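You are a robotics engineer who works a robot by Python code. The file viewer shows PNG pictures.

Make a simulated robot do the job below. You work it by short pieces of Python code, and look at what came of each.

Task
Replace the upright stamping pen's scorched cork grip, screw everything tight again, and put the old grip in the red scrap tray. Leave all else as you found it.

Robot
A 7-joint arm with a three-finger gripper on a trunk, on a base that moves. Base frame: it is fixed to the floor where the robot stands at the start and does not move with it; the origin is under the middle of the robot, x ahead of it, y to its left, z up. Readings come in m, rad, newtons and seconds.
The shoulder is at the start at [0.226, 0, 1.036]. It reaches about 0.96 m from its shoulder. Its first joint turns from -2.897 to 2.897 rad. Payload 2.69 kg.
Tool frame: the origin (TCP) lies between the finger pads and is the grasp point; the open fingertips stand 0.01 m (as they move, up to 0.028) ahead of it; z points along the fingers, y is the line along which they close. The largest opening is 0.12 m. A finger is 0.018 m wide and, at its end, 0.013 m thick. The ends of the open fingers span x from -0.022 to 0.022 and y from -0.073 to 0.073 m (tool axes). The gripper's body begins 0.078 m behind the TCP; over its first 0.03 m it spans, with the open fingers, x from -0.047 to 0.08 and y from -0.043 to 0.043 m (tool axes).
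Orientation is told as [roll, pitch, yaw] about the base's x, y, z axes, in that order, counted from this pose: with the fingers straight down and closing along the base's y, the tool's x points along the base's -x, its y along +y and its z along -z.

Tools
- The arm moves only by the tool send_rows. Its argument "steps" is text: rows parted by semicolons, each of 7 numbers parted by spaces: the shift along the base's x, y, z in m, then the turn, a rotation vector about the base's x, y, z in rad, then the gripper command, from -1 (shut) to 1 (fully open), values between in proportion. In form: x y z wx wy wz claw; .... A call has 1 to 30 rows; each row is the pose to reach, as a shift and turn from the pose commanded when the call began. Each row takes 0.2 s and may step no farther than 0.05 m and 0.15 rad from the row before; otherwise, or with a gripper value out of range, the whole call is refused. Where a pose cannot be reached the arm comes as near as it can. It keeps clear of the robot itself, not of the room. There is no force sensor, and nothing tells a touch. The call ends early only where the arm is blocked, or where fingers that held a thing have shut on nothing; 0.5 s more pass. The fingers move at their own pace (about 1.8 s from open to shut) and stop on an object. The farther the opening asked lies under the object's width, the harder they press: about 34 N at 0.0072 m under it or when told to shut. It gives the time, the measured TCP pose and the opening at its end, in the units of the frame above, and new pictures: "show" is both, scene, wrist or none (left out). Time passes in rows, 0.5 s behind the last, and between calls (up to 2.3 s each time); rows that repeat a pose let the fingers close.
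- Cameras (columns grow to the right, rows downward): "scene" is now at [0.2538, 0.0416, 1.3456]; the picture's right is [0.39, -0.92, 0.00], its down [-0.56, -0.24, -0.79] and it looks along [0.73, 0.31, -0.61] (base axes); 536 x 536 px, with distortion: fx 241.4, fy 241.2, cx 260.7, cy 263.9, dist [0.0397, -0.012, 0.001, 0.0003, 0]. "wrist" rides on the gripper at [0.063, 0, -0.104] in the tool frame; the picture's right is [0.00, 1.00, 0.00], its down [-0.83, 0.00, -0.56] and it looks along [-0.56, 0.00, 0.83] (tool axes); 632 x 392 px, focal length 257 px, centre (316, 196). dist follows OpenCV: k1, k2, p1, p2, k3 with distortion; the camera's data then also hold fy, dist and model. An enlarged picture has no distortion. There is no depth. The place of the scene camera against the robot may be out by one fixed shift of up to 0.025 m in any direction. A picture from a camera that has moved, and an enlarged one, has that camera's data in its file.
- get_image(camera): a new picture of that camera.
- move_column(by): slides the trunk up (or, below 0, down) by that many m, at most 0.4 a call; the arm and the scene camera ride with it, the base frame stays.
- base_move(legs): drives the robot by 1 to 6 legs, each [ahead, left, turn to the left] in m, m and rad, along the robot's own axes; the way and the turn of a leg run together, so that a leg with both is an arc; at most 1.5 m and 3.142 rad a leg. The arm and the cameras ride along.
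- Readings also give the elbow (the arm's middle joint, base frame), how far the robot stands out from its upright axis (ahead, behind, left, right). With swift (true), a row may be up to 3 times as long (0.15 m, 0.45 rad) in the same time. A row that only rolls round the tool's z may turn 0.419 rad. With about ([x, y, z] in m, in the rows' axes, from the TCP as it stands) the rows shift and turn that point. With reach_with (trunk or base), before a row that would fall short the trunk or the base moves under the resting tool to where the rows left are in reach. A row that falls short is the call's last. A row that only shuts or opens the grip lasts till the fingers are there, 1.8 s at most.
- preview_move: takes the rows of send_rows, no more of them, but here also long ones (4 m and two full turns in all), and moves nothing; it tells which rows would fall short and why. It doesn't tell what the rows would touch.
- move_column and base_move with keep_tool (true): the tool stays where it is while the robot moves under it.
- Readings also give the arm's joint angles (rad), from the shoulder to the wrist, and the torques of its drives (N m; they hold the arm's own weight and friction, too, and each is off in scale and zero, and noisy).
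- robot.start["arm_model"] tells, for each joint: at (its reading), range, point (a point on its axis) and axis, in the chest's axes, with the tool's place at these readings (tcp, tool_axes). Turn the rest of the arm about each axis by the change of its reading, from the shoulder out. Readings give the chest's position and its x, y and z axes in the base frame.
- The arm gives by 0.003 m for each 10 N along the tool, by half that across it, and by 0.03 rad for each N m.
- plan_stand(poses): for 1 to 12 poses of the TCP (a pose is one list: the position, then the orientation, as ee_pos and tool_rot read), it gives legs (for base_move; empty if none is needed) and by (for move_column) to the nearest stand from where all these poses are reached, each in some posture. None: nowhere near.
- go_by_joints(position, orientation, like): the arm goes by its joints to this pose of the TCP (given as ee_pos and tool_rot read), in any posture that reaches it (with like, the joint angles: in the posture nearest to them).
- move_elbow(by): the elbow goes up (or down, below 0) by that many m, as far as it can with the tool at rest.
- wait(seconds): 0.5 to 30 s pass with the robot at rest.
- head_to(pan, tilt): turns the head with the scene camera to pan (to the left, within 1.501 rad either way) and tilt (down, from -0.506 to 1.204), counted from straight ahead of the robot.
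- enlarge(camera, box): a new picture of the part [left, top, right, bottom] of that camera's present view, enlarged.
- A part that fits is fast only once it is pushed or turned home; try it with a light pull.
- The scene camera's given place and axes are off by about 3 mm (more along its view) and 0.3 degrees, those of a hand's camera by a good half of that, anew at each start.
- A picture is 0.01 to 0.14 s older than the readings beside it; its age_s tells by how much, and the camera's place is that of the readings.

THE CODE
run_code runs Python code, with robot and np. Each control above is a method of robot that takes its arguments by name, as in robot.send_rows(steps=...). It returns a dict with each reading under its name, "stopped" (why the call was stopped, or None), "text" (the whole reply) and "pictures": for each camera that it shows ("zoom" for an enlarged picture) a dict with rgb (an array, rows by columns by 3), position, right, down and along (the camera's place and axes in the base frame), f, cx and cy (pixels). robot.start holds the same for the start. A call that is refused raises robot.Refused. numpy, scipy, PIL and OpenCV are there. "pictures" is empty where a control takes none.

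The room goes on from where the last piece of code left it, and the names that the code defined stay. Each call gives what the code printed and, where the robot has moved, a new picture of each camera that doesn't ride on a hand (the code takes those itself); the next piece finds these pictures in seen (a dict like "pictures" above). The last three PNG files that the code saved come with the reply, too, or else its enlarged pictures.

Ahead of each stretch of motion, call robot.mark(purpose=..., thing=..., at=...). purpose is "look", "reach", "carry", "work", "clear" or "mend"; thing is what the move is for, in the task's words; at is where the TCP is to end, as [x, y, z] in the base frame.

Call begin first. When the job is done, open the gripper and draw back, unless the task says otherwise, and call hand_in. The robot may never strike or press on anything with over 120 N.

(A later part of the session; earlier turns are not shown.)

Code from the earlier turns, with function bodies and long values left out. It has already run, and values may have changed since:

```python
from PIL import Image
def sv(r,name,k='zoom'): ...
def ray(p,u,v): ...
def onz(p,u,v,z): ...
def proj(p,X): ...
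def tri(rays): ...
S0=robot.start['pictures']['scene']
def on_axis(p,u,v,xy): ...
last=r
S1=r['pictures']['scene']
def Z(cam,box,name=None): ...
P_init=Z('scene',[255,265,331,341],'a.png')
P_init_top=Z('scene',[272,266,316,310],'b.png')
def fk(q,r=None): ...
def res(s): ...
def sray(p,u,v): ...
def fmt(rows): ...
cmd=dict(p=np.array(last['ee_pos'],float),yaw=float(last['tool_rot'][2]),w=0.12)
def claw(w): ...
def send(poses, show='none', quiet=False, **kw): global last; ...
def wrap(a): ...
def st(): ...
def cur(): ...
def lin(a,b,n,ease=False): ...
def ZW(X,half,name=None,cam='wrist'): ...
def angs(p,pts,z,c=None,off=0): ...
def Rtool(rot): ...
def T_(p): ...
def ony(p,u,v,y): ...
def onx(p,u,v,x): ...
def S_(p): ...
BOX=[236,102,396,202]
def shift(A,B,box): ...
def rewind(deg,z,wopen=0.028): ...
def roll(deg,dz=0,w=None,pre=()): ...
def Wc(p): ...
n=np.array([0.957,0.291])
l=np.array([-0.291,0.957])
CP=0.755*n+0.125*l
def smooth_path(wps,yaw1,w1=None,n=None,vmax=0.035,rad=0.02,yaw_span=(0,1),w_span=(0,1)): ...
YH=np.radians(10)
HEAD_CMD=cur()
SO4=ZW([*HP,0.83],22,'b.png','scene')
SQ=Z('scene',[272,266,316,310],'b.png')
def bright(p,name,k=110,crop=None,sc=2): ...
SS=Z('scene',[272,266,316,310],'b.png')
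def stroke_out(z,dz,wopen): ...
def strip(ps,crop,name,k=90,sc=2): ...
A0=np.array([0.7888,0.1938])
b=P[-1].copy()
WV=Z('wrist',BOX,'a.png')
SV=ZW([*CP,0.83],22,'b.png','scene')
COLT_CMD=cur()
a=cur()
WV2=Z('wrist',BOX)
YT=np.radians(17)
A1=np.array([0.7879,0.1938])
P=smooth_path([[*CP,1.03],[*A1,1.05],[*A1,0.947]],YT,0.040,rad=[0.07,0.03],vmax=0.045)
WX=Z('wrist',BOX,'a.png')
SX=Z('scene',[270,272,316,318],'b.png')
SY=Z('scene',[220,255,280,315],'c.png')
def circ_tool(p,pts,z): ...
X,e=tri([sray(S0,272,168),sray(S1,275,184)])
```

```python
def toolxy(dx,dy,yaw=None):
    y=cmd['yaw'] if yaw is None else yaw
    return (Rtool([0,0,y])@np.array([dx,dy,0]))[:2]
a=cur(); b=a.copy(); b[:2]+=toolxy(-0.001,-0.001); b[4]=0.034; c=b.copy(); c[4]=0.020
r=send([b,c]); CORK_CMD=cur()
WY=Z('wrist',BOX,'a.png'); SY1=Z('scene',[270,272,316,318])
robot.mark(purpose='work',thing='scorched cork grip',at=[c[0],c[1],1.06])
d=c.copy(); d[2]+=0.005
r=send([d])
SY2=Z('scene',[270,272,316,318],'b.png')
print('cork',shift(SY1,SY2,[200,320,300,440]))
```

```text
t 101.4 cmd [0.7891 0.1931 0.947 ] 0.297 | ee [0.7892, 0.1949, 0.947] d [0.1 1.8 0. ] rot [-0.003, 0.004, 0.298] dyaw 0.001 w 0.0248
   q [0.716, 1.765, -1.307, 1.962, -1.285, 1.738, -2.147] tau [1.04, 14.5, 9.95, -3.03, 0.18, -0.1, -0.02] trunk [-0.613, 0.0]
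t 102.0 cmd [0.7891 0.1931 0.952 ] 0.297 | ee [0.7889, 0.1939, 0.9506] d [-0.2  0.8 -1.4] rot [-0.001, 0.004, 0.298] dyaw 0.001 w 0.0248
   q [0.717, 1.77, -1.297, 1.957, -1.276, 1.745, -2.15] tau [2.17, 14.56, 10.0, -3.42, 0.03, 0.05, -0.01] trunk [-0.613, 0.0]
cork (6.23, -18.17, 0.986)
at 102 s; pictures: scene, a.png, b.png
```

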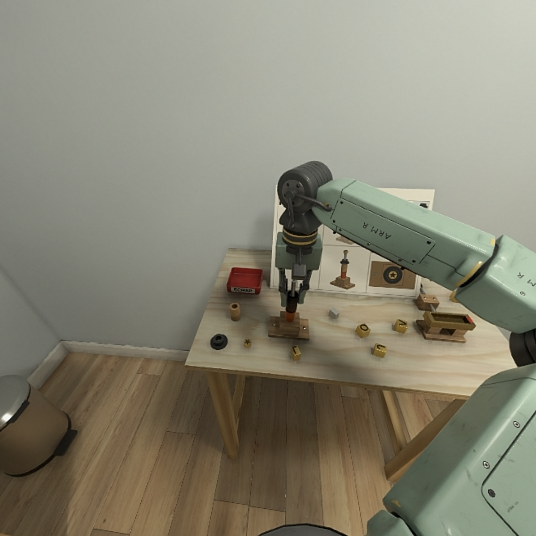

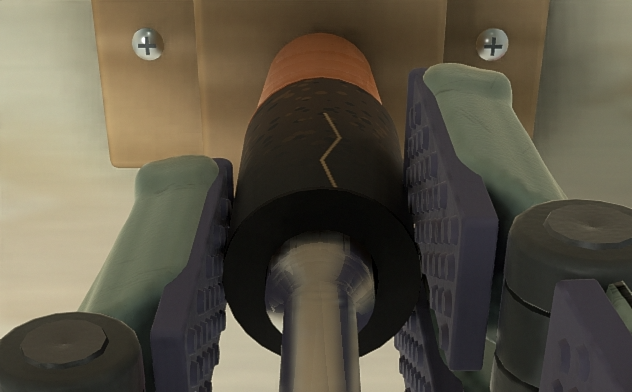

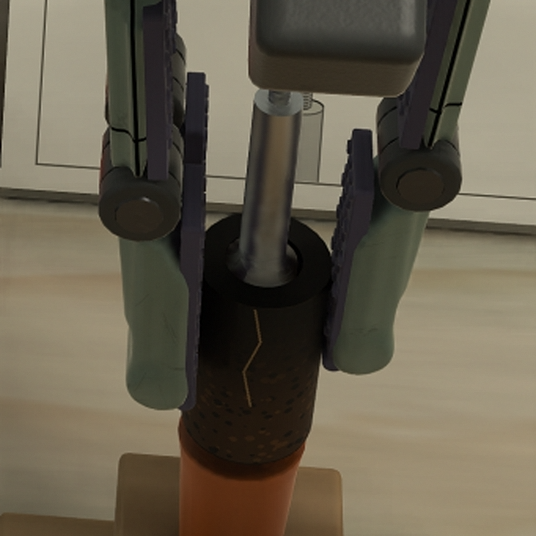

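```python
TP=0.971*n+0.093*l
robot.mark(purpose='carry',thing='scorched cork grip',at=[TP[0],TP[1],0.875])
A0=np.array([0.7889,0.1940])
P=smooth_path([[*A0,0.96],[*A0,1.072],[*TP,1.02],[*TP,0.882]],YT,rad=[0.003,0.022,0.06],vmax=0.036)
b=P[-1].copy(); b[2]=0.8745
P+=lin(P[-1],b,2)
print(np.array(P)[:9])
r=send(P); print(last['elbow'])
WZ=Z('wrist',[186,60,446,222],'a.png')
SZ=Z('scene',[220,250,280,310],'b.png')
```

```text
[[0.7889 0.1939 0.9591 0.2967 0.02  ]
 [0.7889 0.194  0.9711 0.2967 0.02  ]
 [0.7889 0.194  0.9877 0.2967 0.02  ]
 [0.7889 0.194  1.0086 0.2967 0.02  ]
 [0.7889 0.194  1.0333 0.2967 0.02  ]
 [0.79   0.1958 1.061  0.2967 0.02  ]
 [0.805  0.2192 1.0646 0.2967 0.02  ]
 [0.822  0.2459 1.0568 0.2967 0.02  ]
 [0.8397 0.2737 1.0487 0.2967 0.02  ]]
t 106.4 cmd [0.9022 0.3716 0.8745] 0.297 | ee [0.9023, 0.3702, 0.8763] d [ 0.1 -1.4  1.8] rot [0.001, 0.001, 0.298] dyaw 0.001 w 0.0248
   q [0.141, 1.712, -1.552, 1.314, -1.438, 1.623, -2.265] tau [0.93, 19.42, 9.42, -1.72, 0.15, -0.25, 0.03] trunk [-0.613, 0.0]
[0.7328, 0.0526, 1.0879]
at 106 s; pictures: scene, a.png, b.png
```

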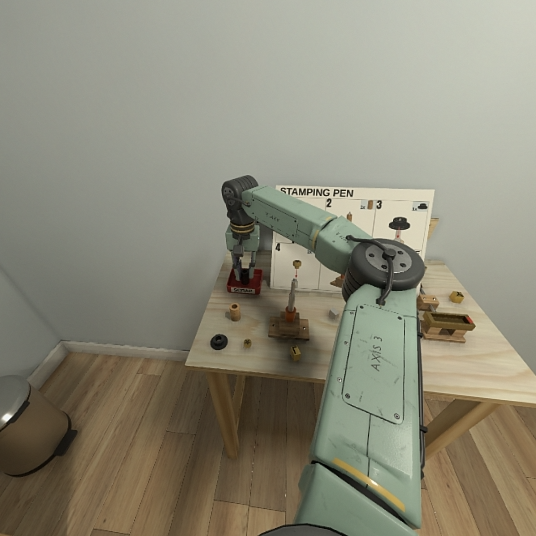

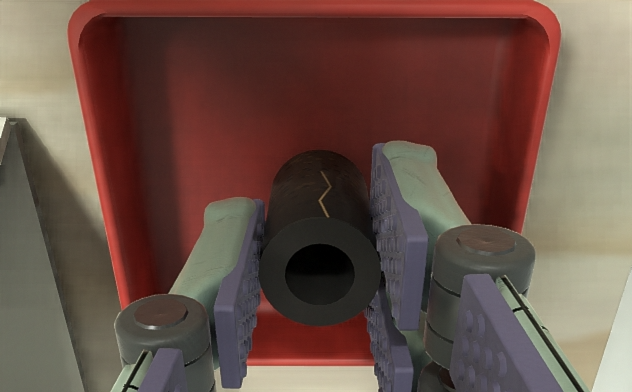

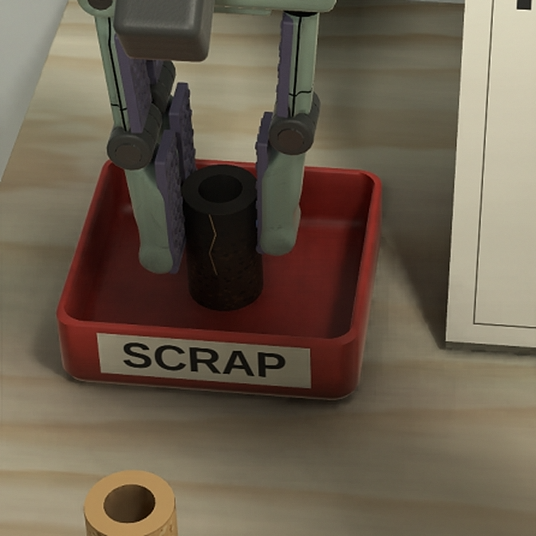

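```python
robot.mark(purpose='clear',thing='scorched cork grip',at=[TP[0],TP[1],0.925])
a=cur(); a[4]=0.044
send([a])
NP=np.array([0.7690,0.3345])
robot.mark(purpose='reach',thing='new cork grip',at=[NP[0],NP[1],0.872])
P=smooth_path([[*TP,0.93],[*NP,0.93],[*NP,0.873]],YT,rad=[0.03,0.03],vmax=0.04)
r=send(P); print(last['elbow'])
W_n=Z('wrist',BOX,'a.png')
S_n=Z('scene',[205,260,285,340],'b.png')
```

```text
t 107.2 cmd [0.9022 0.3716 0.8745] 0.297 | ee [0.9029, 0.3713, 0.8747] d [ 0.7 -0.3  0.2] rot [0.001, 0.001, 0.298] dyaw 0.001 w 0.0437
   q [0.141, 1.71, -1.553, 1.314, -1.44, 1.621, -2.265] tau [1.44, 20.43, 10.56, -1.82, 0.13, -0.07, -0.02] trunk [-0.613, 0.0]
t 109.5 cmd [0.769  0.3345 0.873 ] 0.297 | ee [0.7679, 0.3349, 0.8728] d [-1.1  0.4 -0.2] rot [0.001, 0.001, 0.298] dyaw 0.001 w 0.0437
   q [0.36, 1.735, -1.503, 1.883, -1.395, 1.583, -1.911] tau [1.4, 15.93, 11.28, -2.23, 0.18, -0.06, -0.01] trunk [-0.613, 0.0]
[0.7173, -0.0227, 1.0996]
at 109 s; pictures: scene, a.png, b.png
```

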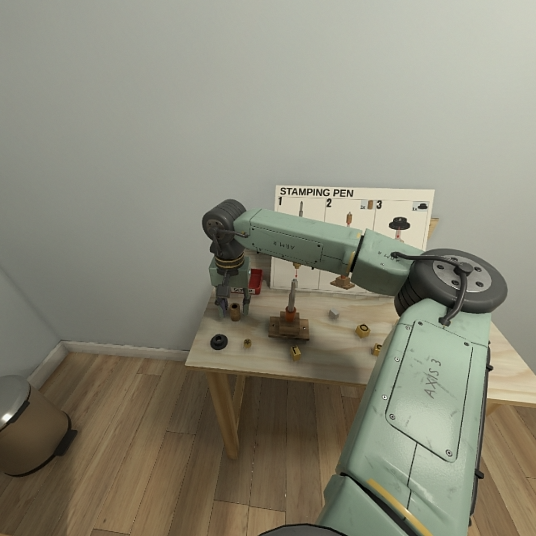

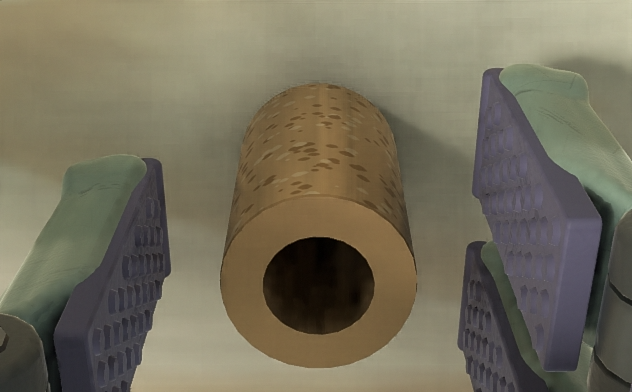

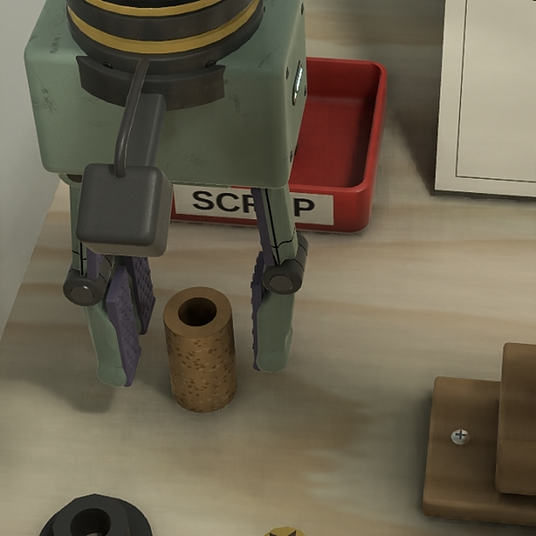

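```python
print(circ_tool(W_n,[(318,196),(220,282),(417,282),(318,367)],0.0085))
a=cur(); b=a.copy(); b[:2]+=toolxy(-0.0008,-0.0002); b[4]=0.036; c=b.copy(); c[4]=0.020
send([b,c])
W_n2=Z('wrist',BOX)
robot.mark(purpose='carry',thing='new cork grip',at=[0.7889,0.194,0.947])
A0=np.array([0.7885,0.1942])
P=smooth_path([[*c[:2],1.07],[*A0,1.072],[*A0,1.047]],YT,rad=[0.07,0.02],vmax=0.045)
r=send(P)
W_n3=Z('wrist',BOX,'a.png')
S_n3=Z('scene',[272,250,322,300],'b.png')
```

```text
(array([-0.001, -0.   ]), np.float64(0.012638779026783453))
t 111.0 cmd [0.7698 0.3345 0.873 ] 0.297 | ee [0.7686, 0.3352, 0.8732] d [-1.2  0.7  0.2] rot [0.001, 0.001, 0.298] dyaw 0.001 w 0.0249
   q [0.36, 1.735, -1.503, 1.88, -1.393, 1.585, -1.915] tau [1.36, 15.39, 10.43, -2.12, 0.1, -0.12, -0.01] trunk [-0.613, 0.0]
t 113.6 cmd [0.7885 0.1942 1.047 ] 0.297 | ee [0.7883, 0.1958, 1.0486] d [-0.2  1.6  1.6] rot [-0.001, 0.003, 0.298] dyaw 0.001 w 0.0249
   q [0.7, 1.927, -1.18, 1.817, -1.114, 1.836, -2.192] tau [1.91, 14.08, 9.35, -4.48, 0.05, -0.12, 0.0] trunk [-0.613, 0.0]
at 114 s; pictures: scene, a.png, b.png
```

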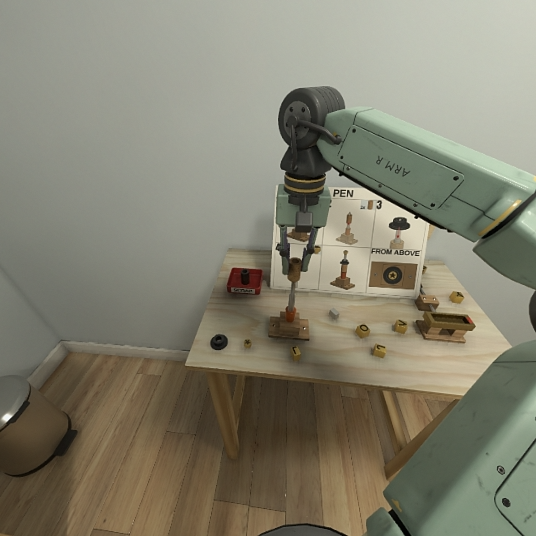

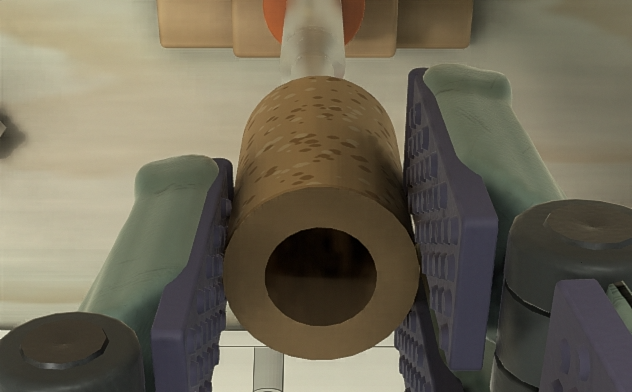

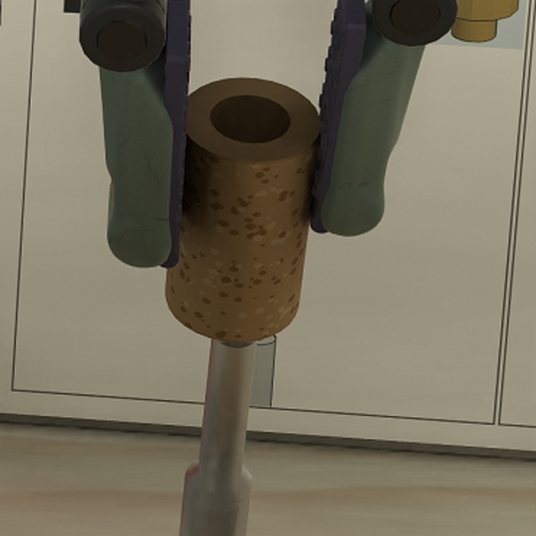

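```python
print('cork in hand',circ_tool(W_n3,[(321,187),(223,272),(420,272),(321,360)],0.0085), 'old',circ_tool(WY,[(322,189),(224,275),(421,275),(282,356)],0.0085))
print('bottom near edge',onz(T_(W_n3),320,75,0.0525),onz(T_(WY),321,77,0.0525))
print('plate far edge: seated',onz(T_(WY),150,167,0.947-0.8285),'now',onz(T_(W_n3),200,47,1.0480-0.8285))
print('plate sides: seated',(onz(T_(WY),108,150,0.947-0.8285)+onz(T_(WY),534,150,0.947-0.8285))/2,'now',(onz(T_(W_n3),159,35,1.048-0.8285)+onz(T_(W_n3),471,35,1.048-0.8285))/2)
print('orange',circ_tool(W_n3,[(262,8),(365,8),(280,43),(346,44)],1.048-0.8945))
print('scene: cork bottom',on_axis(S_(S_n3),232.5,293,[0.7897,0.195])[0],'shaft',on_axis(S_(S_n3),230,365,[0.7897,0.195])[0],on_axis(S_(S_n3),216.5,500,[0.7897,0.195])[0],'cork top',on_axis(S_(S_n3),250.5,119,[0.7897,0.195])[0])
```

```text
cork in hand (array([0.0002, 0.0004]), np.float64(0.012618165050912532)) old (array([-0.0003,  0.0005]), np.float64(0.012704837553673506))
bottom near edge [0.0126 0.0003 0.0525] [0.0123 0.0004 0.0525]
plate far edge: seated [-0.0302 -0.0394  0.1185] now [-0.0312 -0.0372  0.2195]
plate sides: seated [-0.0259  0.001   0.1185] now [-0.0273 -0.0004  0.2195]
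orange (array([-0.0014, -0.0009]), np.float64(0.012905794458267957))
scene: cork bottom [0.7894 0.1965 0.9937] shaft [0.7896 0.1955 0.9748] [0.7897 0.1951 0.9368] cork top [0.7893 0.1967 1.0363]
at 114 s; pictures: none, as the robot has not moved
```

```python
a=cur(); b=a.copy(); b[:3]=[0.7895,0.1936,1.039]; c=b.copy(); c[2]=1.001
r=send([b]+lin(b,c,3))
W_n4=Z('wrist',BOX,'a.png')
S_n4=Z('scene',[270,262,320,312],'b.png')
```

```text
t 114.8 cmd [0.7895 0.1936 1.001 ] 0.297 | ee [0.7896, 0.1941, 1.0025] d [0.1 0.5 1.5] rot [0.001, 0.001, 0.298] dyaw 0.001 w 0.0249
   q [0.714, 1.862, -1.243, 1.892, -1.182, 1.775, -2.175] tau [2.02, 13.83, 9.59, -3.3, 0.03, -0.21, -0.09] trunk [-0.613, 0.0]
at 115 s; pictures: scene, a.png, b.png
```

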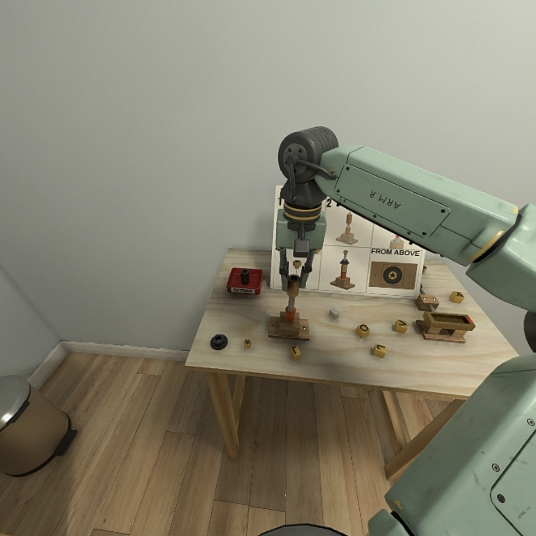

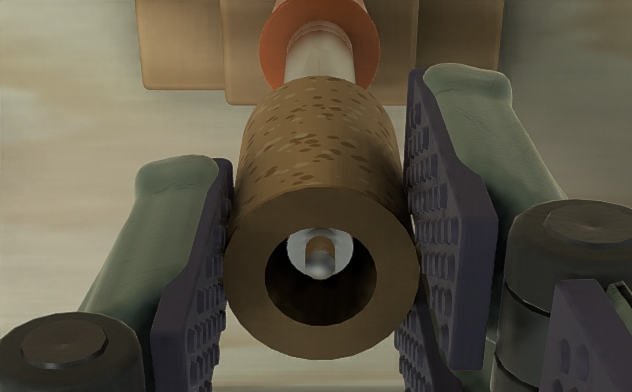

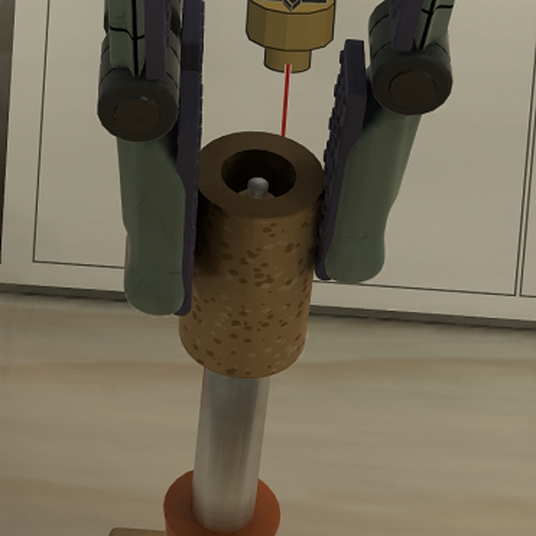

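```python
print('shaft top',onz(T_(W_n4),320,248,1.002-0.984),'orange',circ_tool(W_n4,[(259,50),(381,50),(272,87),(368,88),(290,2),(350,2)],1.002-0.8945))
a=cur(); b=a.copy(); b[2]=0.988; b[0]-=0.0002
r=send(lin(a,b,3))
if abs(last['ee_pos'][2]-cmd['p'][2])<0.003:
    c=b.copy(); c[2]=0.951; d=c.copy(); d[2]=0.9455
    r=send(lin(b,c,4)+lin(c,d,2))
W_n5=Z('wrist',BOX,'a.png')
S_n5=Z('scene',[270,272,316,318],'b.png')
```

```text
shaft top [-0.0004  0.0002  0.018 ] orange (array([-0.0005,  0.0006]), np.float64(0.01257611349769931))
t 115.7 cmd [0.7893 0.1936 0.988 ] 0.297 | ee [0.7893, 0.1946, 0.9885] d [0.  1.  0.5] rot [0.001, 0.001, 0.298] dyaw 0.001 w 0.0249
   q [0.717, 1.845, -1.262, 1.913, -1.203, 1.758, -2.169] tau [1.33, 13.38, 10.3, -3.4, 0.08, -0.16, -0.04] trunk [-0.613, 0.0]
t 117.1 cmd [0.7893 0.1936 0.9455] 0.297 | ee [0.7898, 0.1943, 0.9477] d [0.5 0.7 2.2] rot [0.001, -0.001, 0.298] dyaw 0.001 w 0.0249
   q [0.728, 1.794, -1.325, 1.965, -1.269, 1.703, -2.155] tau [1.83, 12.66, 8.48, -2.24, 0.12, -0.21, -0.01] trunk [-0.613, 0.0]
at 117 s; pictures: scene, a.png, b.png
```

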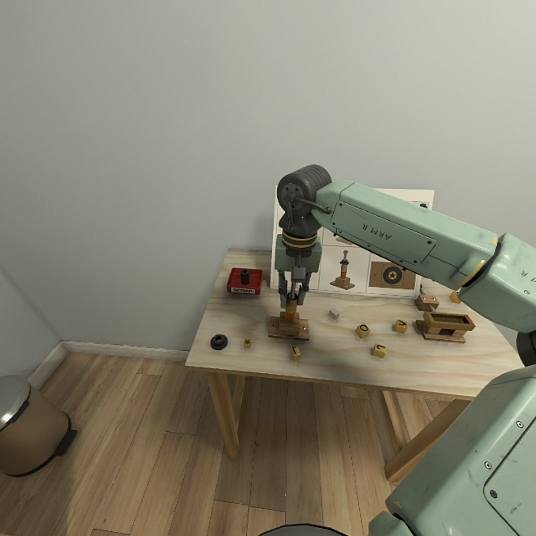

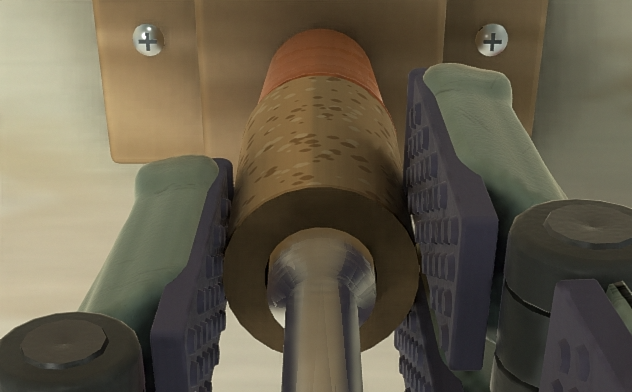

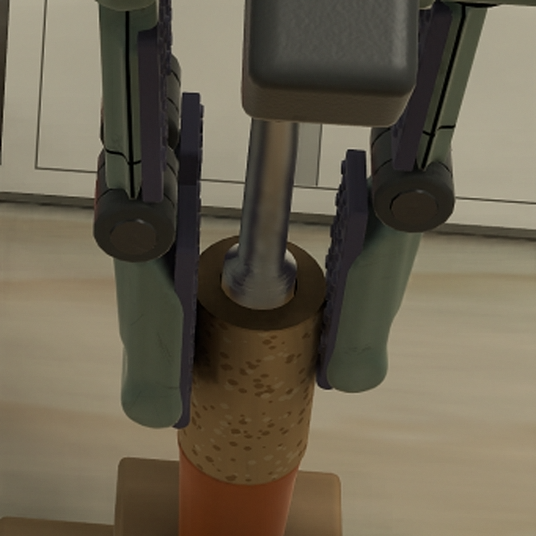

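```python
SCo=Z('scene',[203,315,257,369],'a.png')
strip([WV,WV2],[130,40,480,360],'b.png',150)
print(onz(S_(SV),272,246,0.8335), onz(S_(SO4),263,244,0.8365), COLT_CMD,HEAD_CMD)
```

```text
[0.6892 0.3407 0.8335] [0.7061 0.2694 0.8365] [0.6862 0.3393 0.8505 0.1745 0.    ] [0.7045 0.2686 0.8498 0.1745 0.    ]
at 117 s; pictures: a.png, b.png
```

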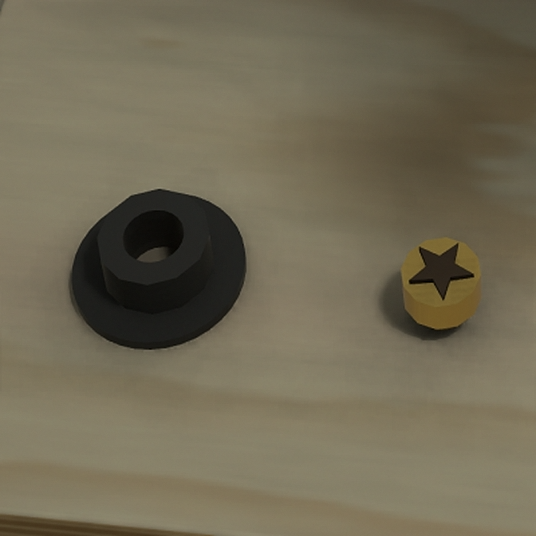

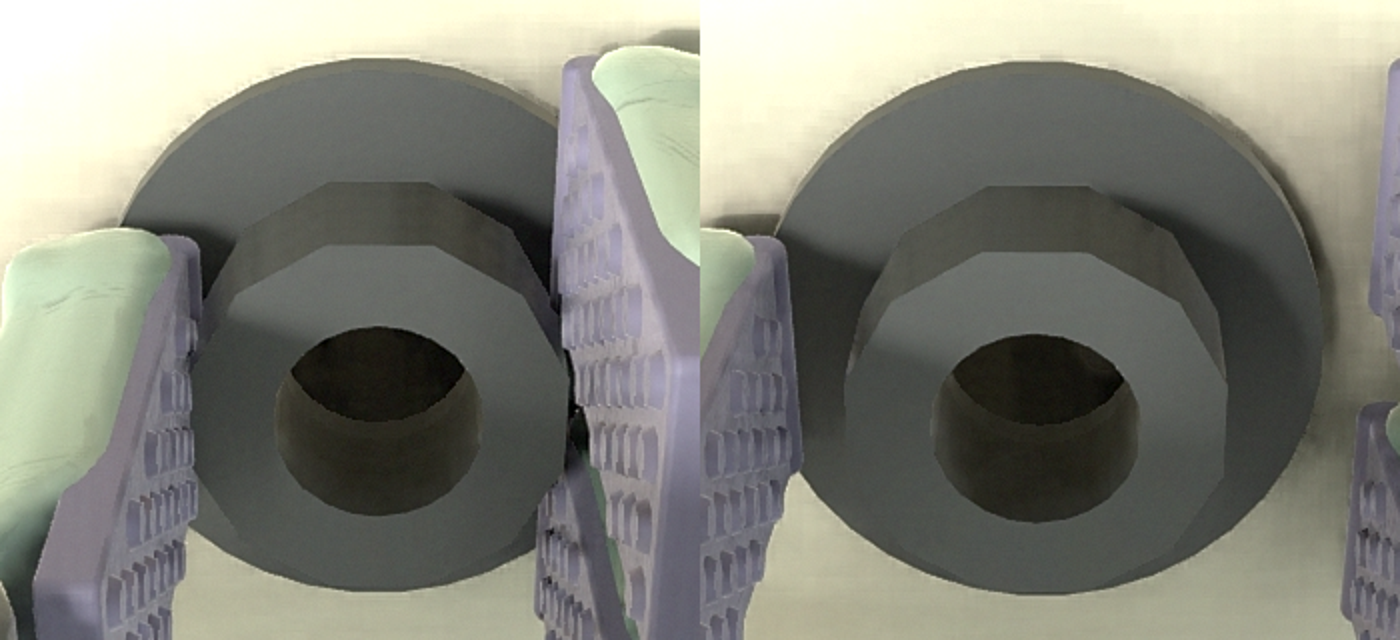

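```python
print(onz(S_(SCo),153,236,0.8335), onz(S_(SCo),441,270,0.8365))
robot.mark(purpose='clear',thing='new cork grip',at=[0.789,0.194,1.04])
a=cur(); a[4]=0.042
send([a])
C2=CP+toolxy(0,-0.003,YH)
robot.mark(purpose='reach',thing='black collar of the stamping pen',at=[C2[0],C2[1],0.853])
P=smooth_path([[*a[:2],1.045],[*C2,1.01],[*C2,0.8535]],YH,rad=[0.025,0.07],vmax=0.045)
r=send(P)
Wc1=Z('wrist',BOX,'a.png'); print(shift(WV,Wc1,[250,120,390,310]))
Sc1=Z('scene',[255,265,331,341],'b.png')
```

```text
[0.6893 0.3381 0.8335] [0.7059 0.2696 0.8365]
t 117.9 cmd [0.7893 0.1936 0.9455] 0.297 | ee [0.7891, 0.1931, 0.9461] d [-0.2 -0.5  0.6] rot [0.003, -0.001, 0.298] dyaw 0.001 w 0.0418
   q [0.728, 1.791, -1.328, 1.969, -1.271, 1.702, -2.154] tau [1.02, 14.44, 10.2, -2.84, 0.12, -0.12, -0.03] trunk [-0.613, 0.0]
t 121.1 cmd [0.6867 0.3364 0.8535] 0.175 | ee [0.6853, 0.3385, 0.8521] d [-1.4  2.1 -1.4] rot [-0.003, -0.004, 0.177] dyaw 0.002 w 0.0418
   q [0.356, 1.785, -1.545, 2.117, -1.377, 1.487, -1.564] tau [1.17, 13.55, 9.64, -2.61, 0.01, -0.16, 0.08] trunk [-0.613, 0.0]
(-7.69, -0.03, 0.966)
at 121 s; pictures: scene, a.png, b.png
```

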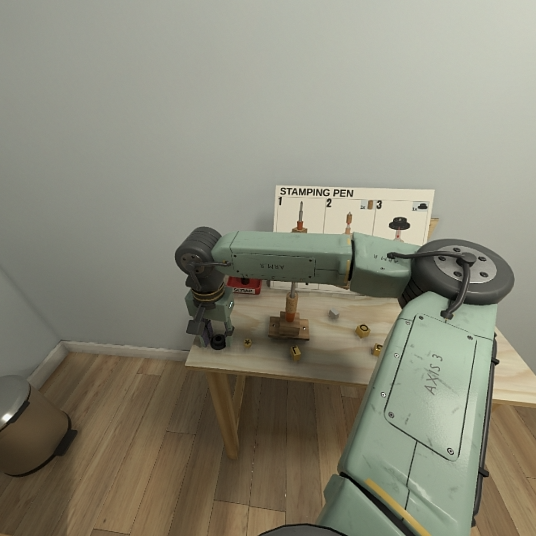

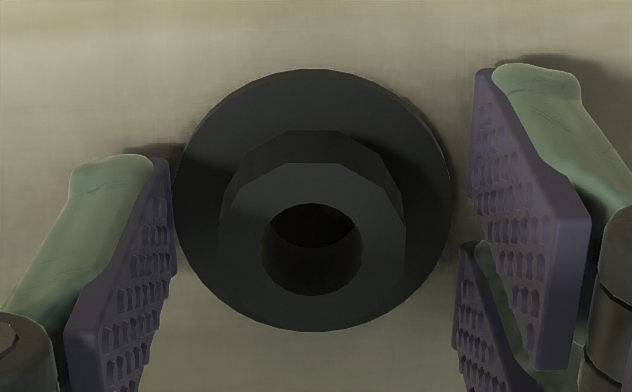

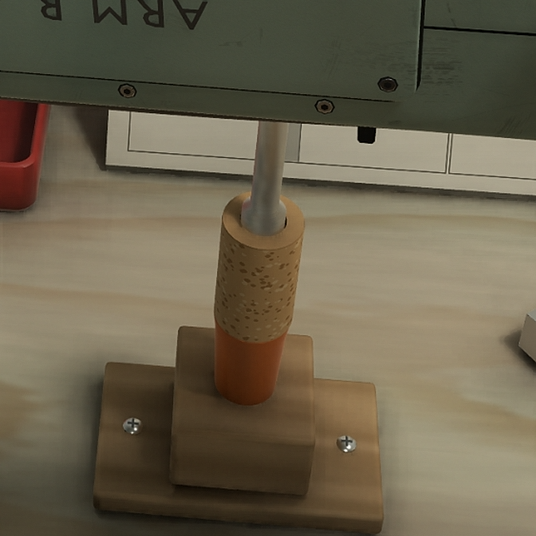

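```python
a=cur(); b=a.copy(); b[:2]+=toolxy(0,-0.001); b[2]+=0.0003; b[4]=0.034; c=b.copy(); c[4]=0
send([b,c])
Wc2=Z('wrist',BOX); print(shift(WV,Wc2,[250,120,390,310]))
robot.mark(purpose='carry',thing='black collar of the stamping pen',at=[0.789,0.194,0.975])
A0=np.array([0.7892,0.1937]); YE=np.radians(56)
P=smooth_path([[*c[:2],1.03],[*A0,1.055],[*A0,1.022]],YE,rad=[0.07,0.02],vmax=0.045,yaw_span=(0.15,0.9))
r=send(P)
Wc3=Z('wrist',BOX,'a.png')
Sc3=Z('scene',[272,258,322,308],'b.png')
```

```text
t 122.0 cmd [0.6869 0.3354 0.8538] 0.175 | ee [0.6867, 0.3382, 0.8545] d [-0.2  2.8  0.7] rot [-0.001, -0.001, 0.177] dyaw 0.002 w 0.0261
   q [0.363, 1.784, -1.541, 2.115, -1.375, 1.485, -1.573] tau [1.98, 13.96, 10.01, -2.07, 0.17, -0.03, -0.03] trunk [-0.613, 0.0]
(-0.23, -10.57, 0.992)
t 124.8 cmd [0.7892 0.1937 1.022 ] 0.977 | ee [0.7904, 0.193, 1.0202] d [ 1.2 -0.7 -1.8] rot [0.007, -0.002, 0.975] dyaw -0.002 w 0.0258
   q [0.7, 1.855, -1.192, 1.861, -1.175, 1.833, -2.85] tau [1.63, 14.43, 9.93, -3.5, 0.19, -0.05, -0.01] trunk [-0.613, 0.0]
at 125 s; pictures: scene, a.png, b.png
```

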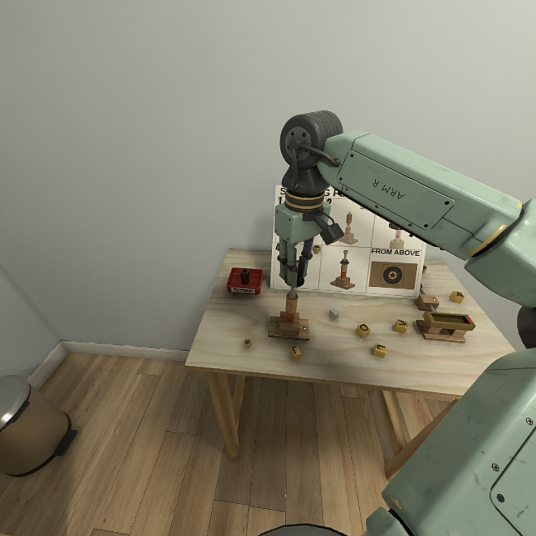

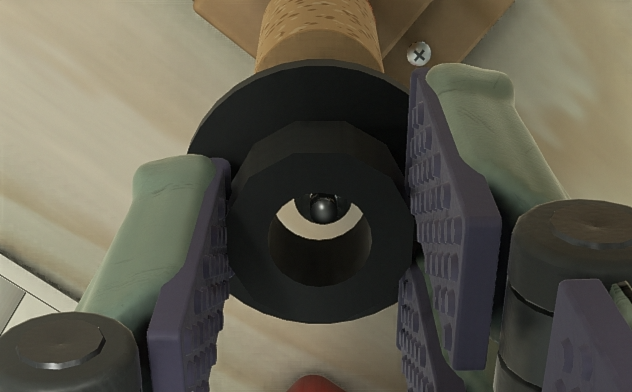

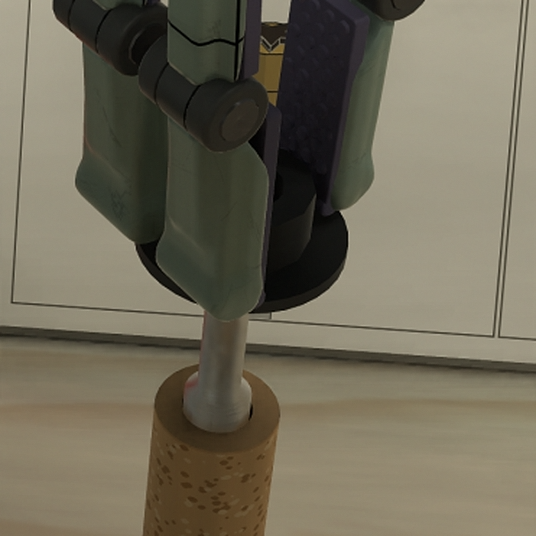

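```python
print('stud',onz(T_(Wc3),323,209,1.0205-0.988),'bore',onz(T_(Wc3),320,240.5,0.020))
a=cur(); b=a.copy(); b[:3]=[0.7890,0.1940,0.984]; c=b.copy(); c[2]=0.9742
r=send(lin(a,b,4,True)+lin(b,c,3))
Wc4=Z('wrist',BOX,'a.png')
Sc4=Z('scene',[272,266,316,310],'b.png')
print('flange vs tight',shift(SS,Sc4,[275,330,370,450]),'board',shift(SS,Sc4,[0,200,60,270]),'in hand',shift(Wc3,Wc4,[240,110,400,190]))
```

```text
stud [-0.0012  0.0007  0.0325] bore [-0.0002  0.0002  0.02  ]
t 126.5 cmd [0.789  0.194  0.9742] 0.977 | ee [0.7894, 0.1943, 0.9781] d [0.4 0.3 3.9] rot [0.002, -0.001, 0.975] dyaw -0.002 w 0.0258
   q [0.71, 1.796, -1.255, 1.927, -1.241, 1.777, -2.831] tau [1.2, 12.53, 7.6, -2.08, 0.33, -0.13, -0.04] trunk [-0.613, 0.0]
flange vs tight (3.09, -17.43, 0.99) board (0.78, -0.03, 0.992) in hand (0.09, -0.44, 0.956)
at 127 s; pictures: scene, a.png, b.png
```

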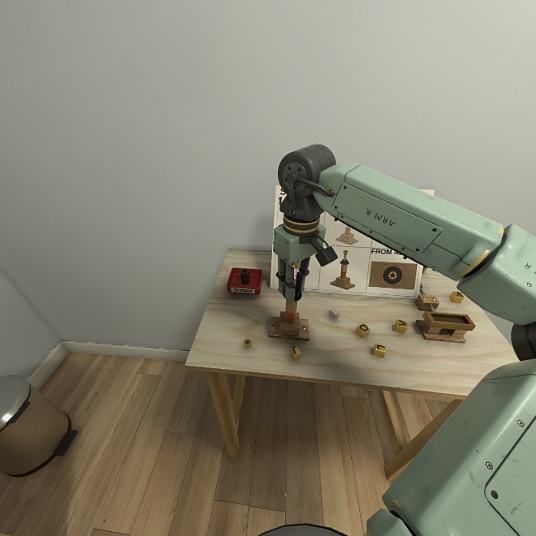

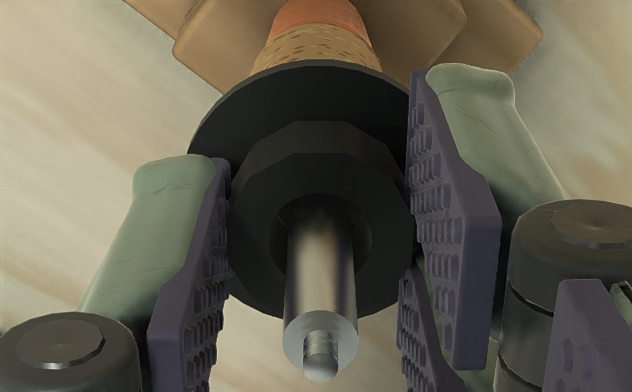

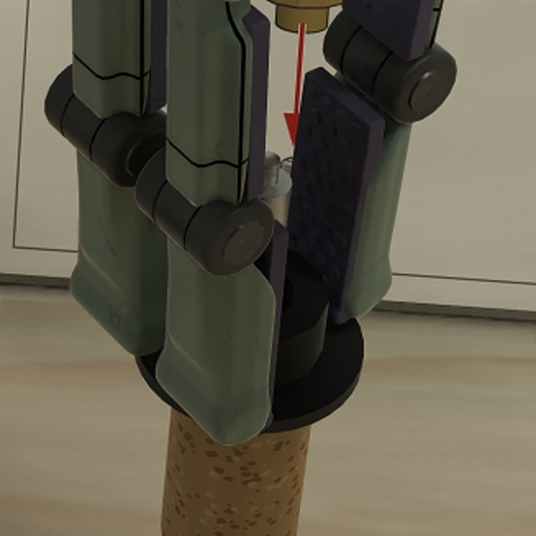

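```python
robot.mark(purpose='work',thing='black collar of the stamping pen',at=[0.789,0.194,0.972])
a=cur(); b=a+np.array([-0.0003,0,-0.0004,np.radians(-330),0])
send(lin(a,b,16))
Wc5=Z('wrist',BOX,'a.png')
print('in hand',shift(Wc4,Wc5,[240,110,400,190]))
rewind(330,0.9752,0.036)
Sc5=Z('scene',[272,266,316,310],'b.png')
def colh(S):
    f=shift(SQ,S,[200,405,320,455]); s=shift(SQ,S,[340,250,536,330]); return f,s
print('flange vs tight',shift(SS,Sc5,[300,350,370,450]),'board',shift(SS,Sc5,[0,200,50,270]))
```

```text
t 130.2 cmd [0.7887 0.194  0.9738] -4.782 | ee [0.7897, 0.1947, 0.9766] d [1.  0.7 2.8] rot [0.002, 0.004, 1.503] dyaw 0.002 w 0.0258
   q [0.761, 2.005, -1.393, 1.927, -1.103, 1.578, 2.845] tau [0.72, 12.73, 8.32, -3.38, 0.53, -0.49, 0.06] trunk [-0.613, 0.0]
in hand (0.4, -0.2, 0.905)
t 134.3 cmd [0.7887 0.194  0.9752] 0.977 | ee [0.7889, 0.1954, 0.9757] d [0.2 1.4 0.5] rot [0.004, 0.003, 0.982] dyaw 0.005 w 0.0357
   q [0.712, 1.803, -1.264, 1.93, -1.236, 1.766, -2.838] tau [1.35, 15.37, 10.0, -3.27, 0.15, -0.07, 0.03] trunk [-0.613, 0.0]
flange vs tight (2.42, -10.6, 0.996) board (0.0, 0.4, 0.901)
at 134 s; pictures: scene, a.png, b.png
```

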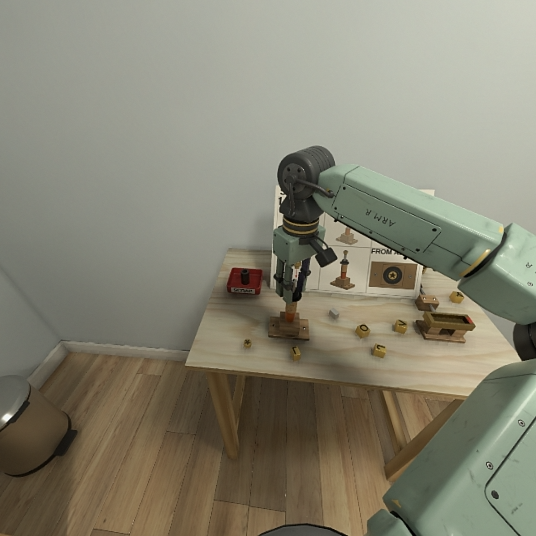

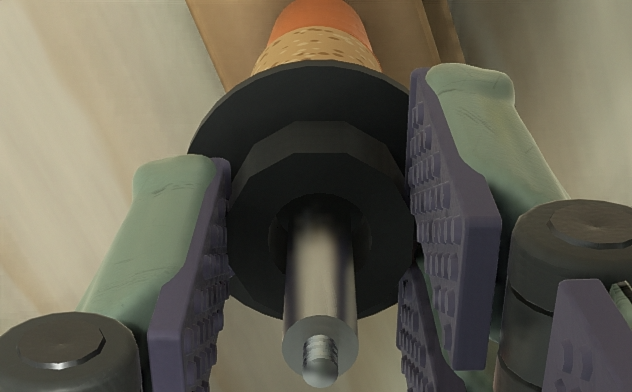

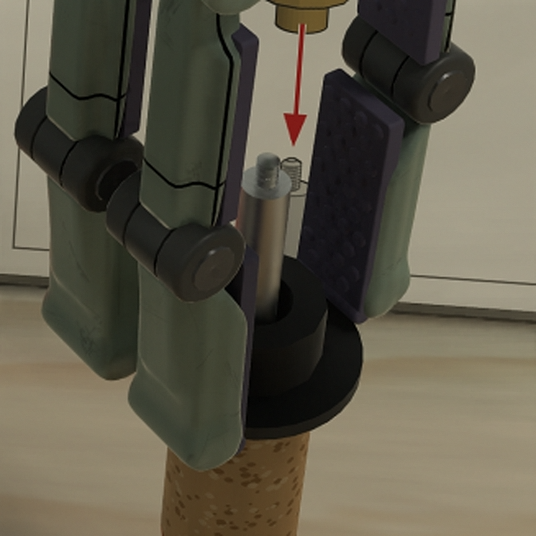

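```python
roll(-330,dz=-0.0015,w=0)
Wc6=Z('wrist',BOX,'a.png')
rewind(330,0.9737,0.036)
Sc6=Z('scene',[272,266,316,310],'b.png')
print('flange vs tight',shift(SS,Sc6,[300,350,370,450]),'stud',shift(Sc5,Sc6,[250,145,292,215]),'flange',shift(Sc5,Sc6,[255,340,370,450]))
```

```text
t 138.6 cmd [0.7887 0.194  0.9737] -4.782 | ee [0.79, 0.1932, 0.9743] d [ 1.3 -0.8  0.6] rot [0.003, -0.001, 1.497] dyaw -0.004 w 0.0253
   q [0.757, 1.965, -1.368, 1.93, -1.129, 1.611, 2.864] tau [1.8, 13.9, 9.4, -3.4, 0.73, 0.34, -0.06] trunk [-0.613, 0.0]
t 142.5 cmd [0.7887 0.194  0.9737] 0.977 | ee [0.7891, 0.1945, 0.9729] d [ 0.4  0.5 -0.8] rot [0.001, -0.002, 0.978] dyaw 0.001 w 0.0356
   q [0.705, 1.77, -1.248, 1.936, -1.262, 1.792, -2.824] tau [0.87, 14.21, 9.66, -3.88, 0.06, -0.11, 0.03] trunk [-0.613, 0.0]
flange vs tight (1.04, -4.94, 0.997) stud (-0.41, 0.42, 0.991) flange (-1.38, 5.66, 0.999)
at 142 s; pictures: scene, a.png, b.png
```

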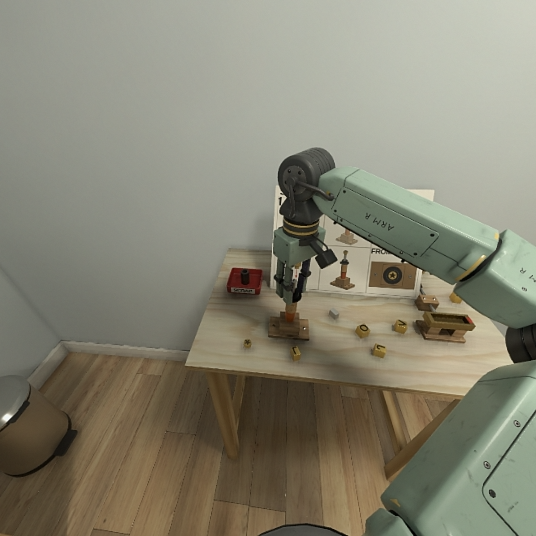

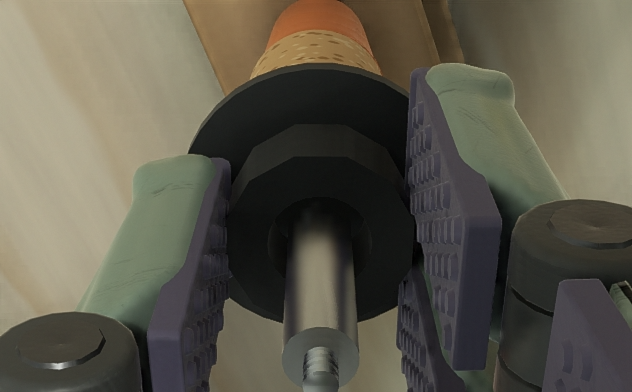

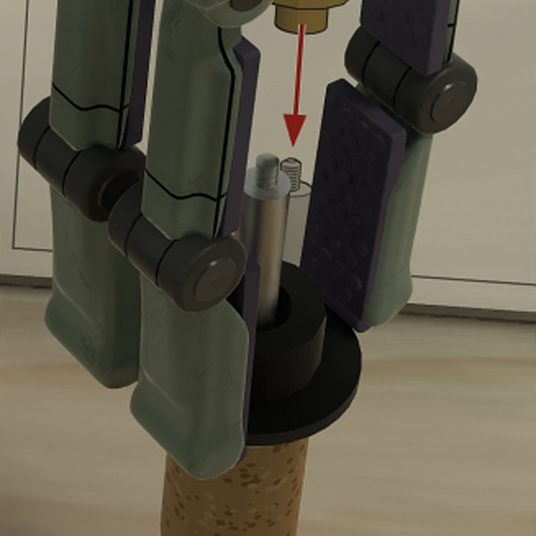

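```python
roll(-330,dz=-0.0013,w=0)
Wc7=Z('wrist',BOX)
strip([Wc5,Wc6,Wc7],[200,60,440,340],'a.png',80)
```

```text
t 146.8 cmd [0.7887 0.194  0.9724] -4.782 | ee [0.79, 0.1942, 0.9712] d [ 1.3  0.2 -1.2] rot [0.0, 0.0, 1.499] dyaw -0.002 w 0.0256
   q [0.761, 1.983, -1.382, 1.936, -1.121, 1.588, 2.859] tau [0.09, 14.4, 10.63, -3.67, 0.89, 0.11, -0.03] trunk [-0.613, 0.0]
at 147 s; pictures: scene, a.png
```

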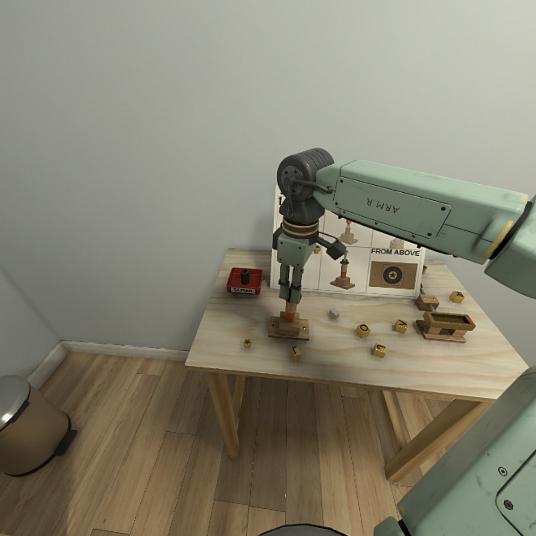

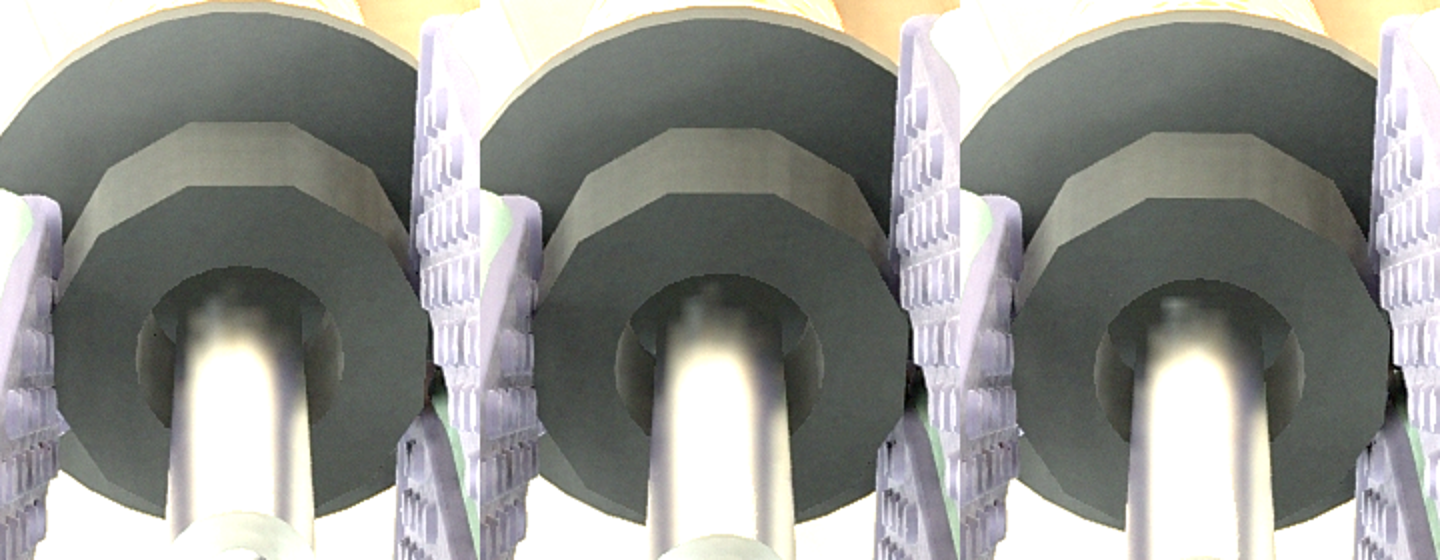

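```python
rewind(330,0.9728,0.036)
a=cur(); a[4]=0; send([a],quiet=True)
Wt0=Z('wrist',BOX)
tot=0; pics=[Wt0]
for i in range(12):
    a=cur(); b=a+np.array([0,0,-0.0001,np.radians(-20),0]); send([b],quiet=True); tot+=20
    lag=wrap(last['tool_rot'][2]-cmd['yaw']); t7=last['joint torques'][6]
    print(tot,'lag %.3f'%lag,'t7',t7,'w',last['width'],last['ee_pos'])
    pics.append(Z('wrist',BOX))
    if abs(t7)>0.25 or lag>0.015 or last['stopped']: break
strip([pics[0]]+pics[-2:],[200,60,440,340],'a.png',80)
Sc7=Z('scene',[272,266,316,310],'b.png')
```

```text
t 150.9 cmd [0.7887 0.194  0.9728] 0.977 | ee [0.7878, 0.1941, 0.9733] d [-0.9  0.1  0.5] rot [0.003, -0.001, 0.982] dyaw 0.005 w 0.0358
   q [0.712, 1.789, -1.26, 1.936, -1.248, 1.773, -2.834] tau [1.75, 13.36, 10.04, -3.16, 0.13, -0.02, 0.04] trunk [-0.613, 0.0]
20 lag 0.003 t7 0.1 w 0.0259 [0.7909, 0.1959, 0.9735]
40 lag 0.003 t7 0.04 w 0.0259 [0.7909, 0.1957, 0.9735]
60 lag 0.001 t7 0.06 w 0.0259 [0.7907, 0.1956, 0.9734]
80 lag 0.003 t7 0.04 w 0.0259 [0.7892, 0.1929, 0.9735]
100 lag 0.007 t7 0.22 w 0.0255 [0.7889, 0.193, 0.9734]
120 lag 0.009 t7 0.18 w 0.026 [0.7886, 0.195, 0.9726]
140 lag 0.003 t7 0.33 w 0.0258 [0.789, 0.1949, 0.9727]
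at 156 s; pictures: scene, a.png, b.png
```

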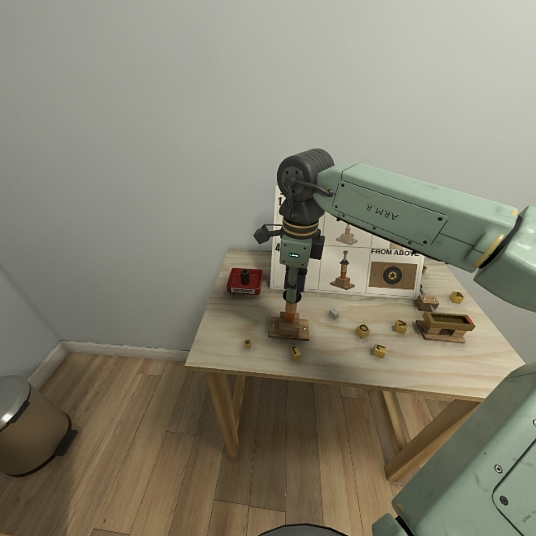

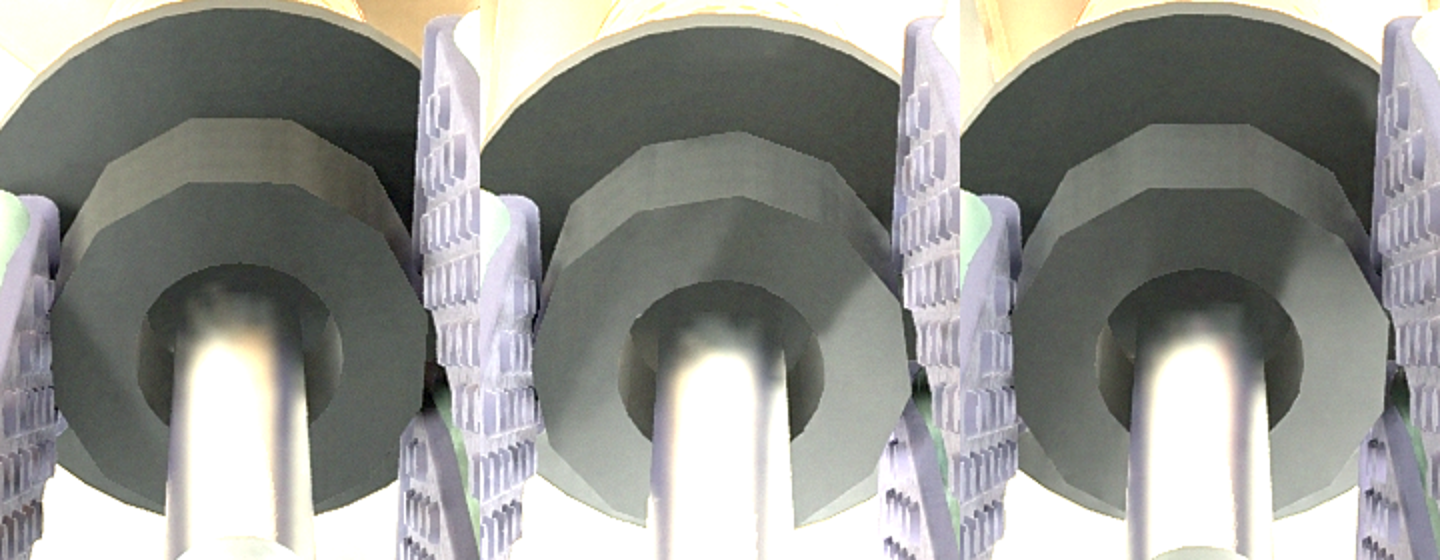

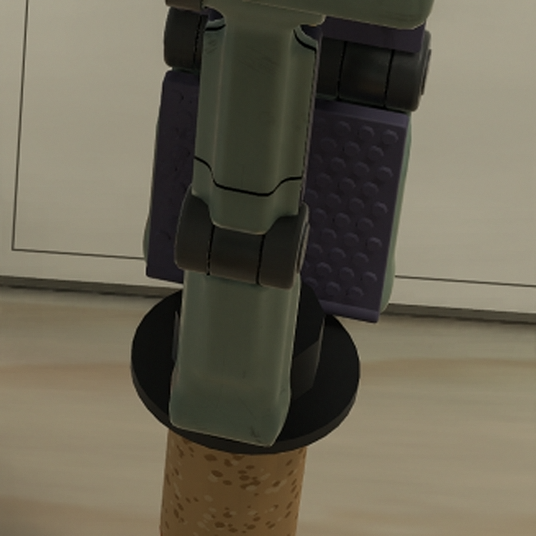

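```python
strip(pics[2:],[220,100,420,300],'a.png',80)
Sc7b=Z('scene',[255,265,331,341])
print('flange',shift(P_init_top,Sc7,[295,385,370,432]),shift(P_init_top,Sc7,[125,330,165,420]),'board',shift(P_init_top,Sc7,[2,200,100,300]),shift(P_init_top,Sc7,[420,250,530,330]))
im=np.hstack([P_init['rgb'][130:536,80:400],Sc7b['rgb'][130:536,80:400]]); Image.fromarray(im).resize((1280,812),Image.BICUBIC).save('b.png')
```

```text
flange (-1.69, 6.45, 0.994) (-1.05, 6.72, 0.991) board (-1.06, 5.15, 0.997) (-2.75, 4.96, 0.999)
at 156 s; pictures: b.png
```

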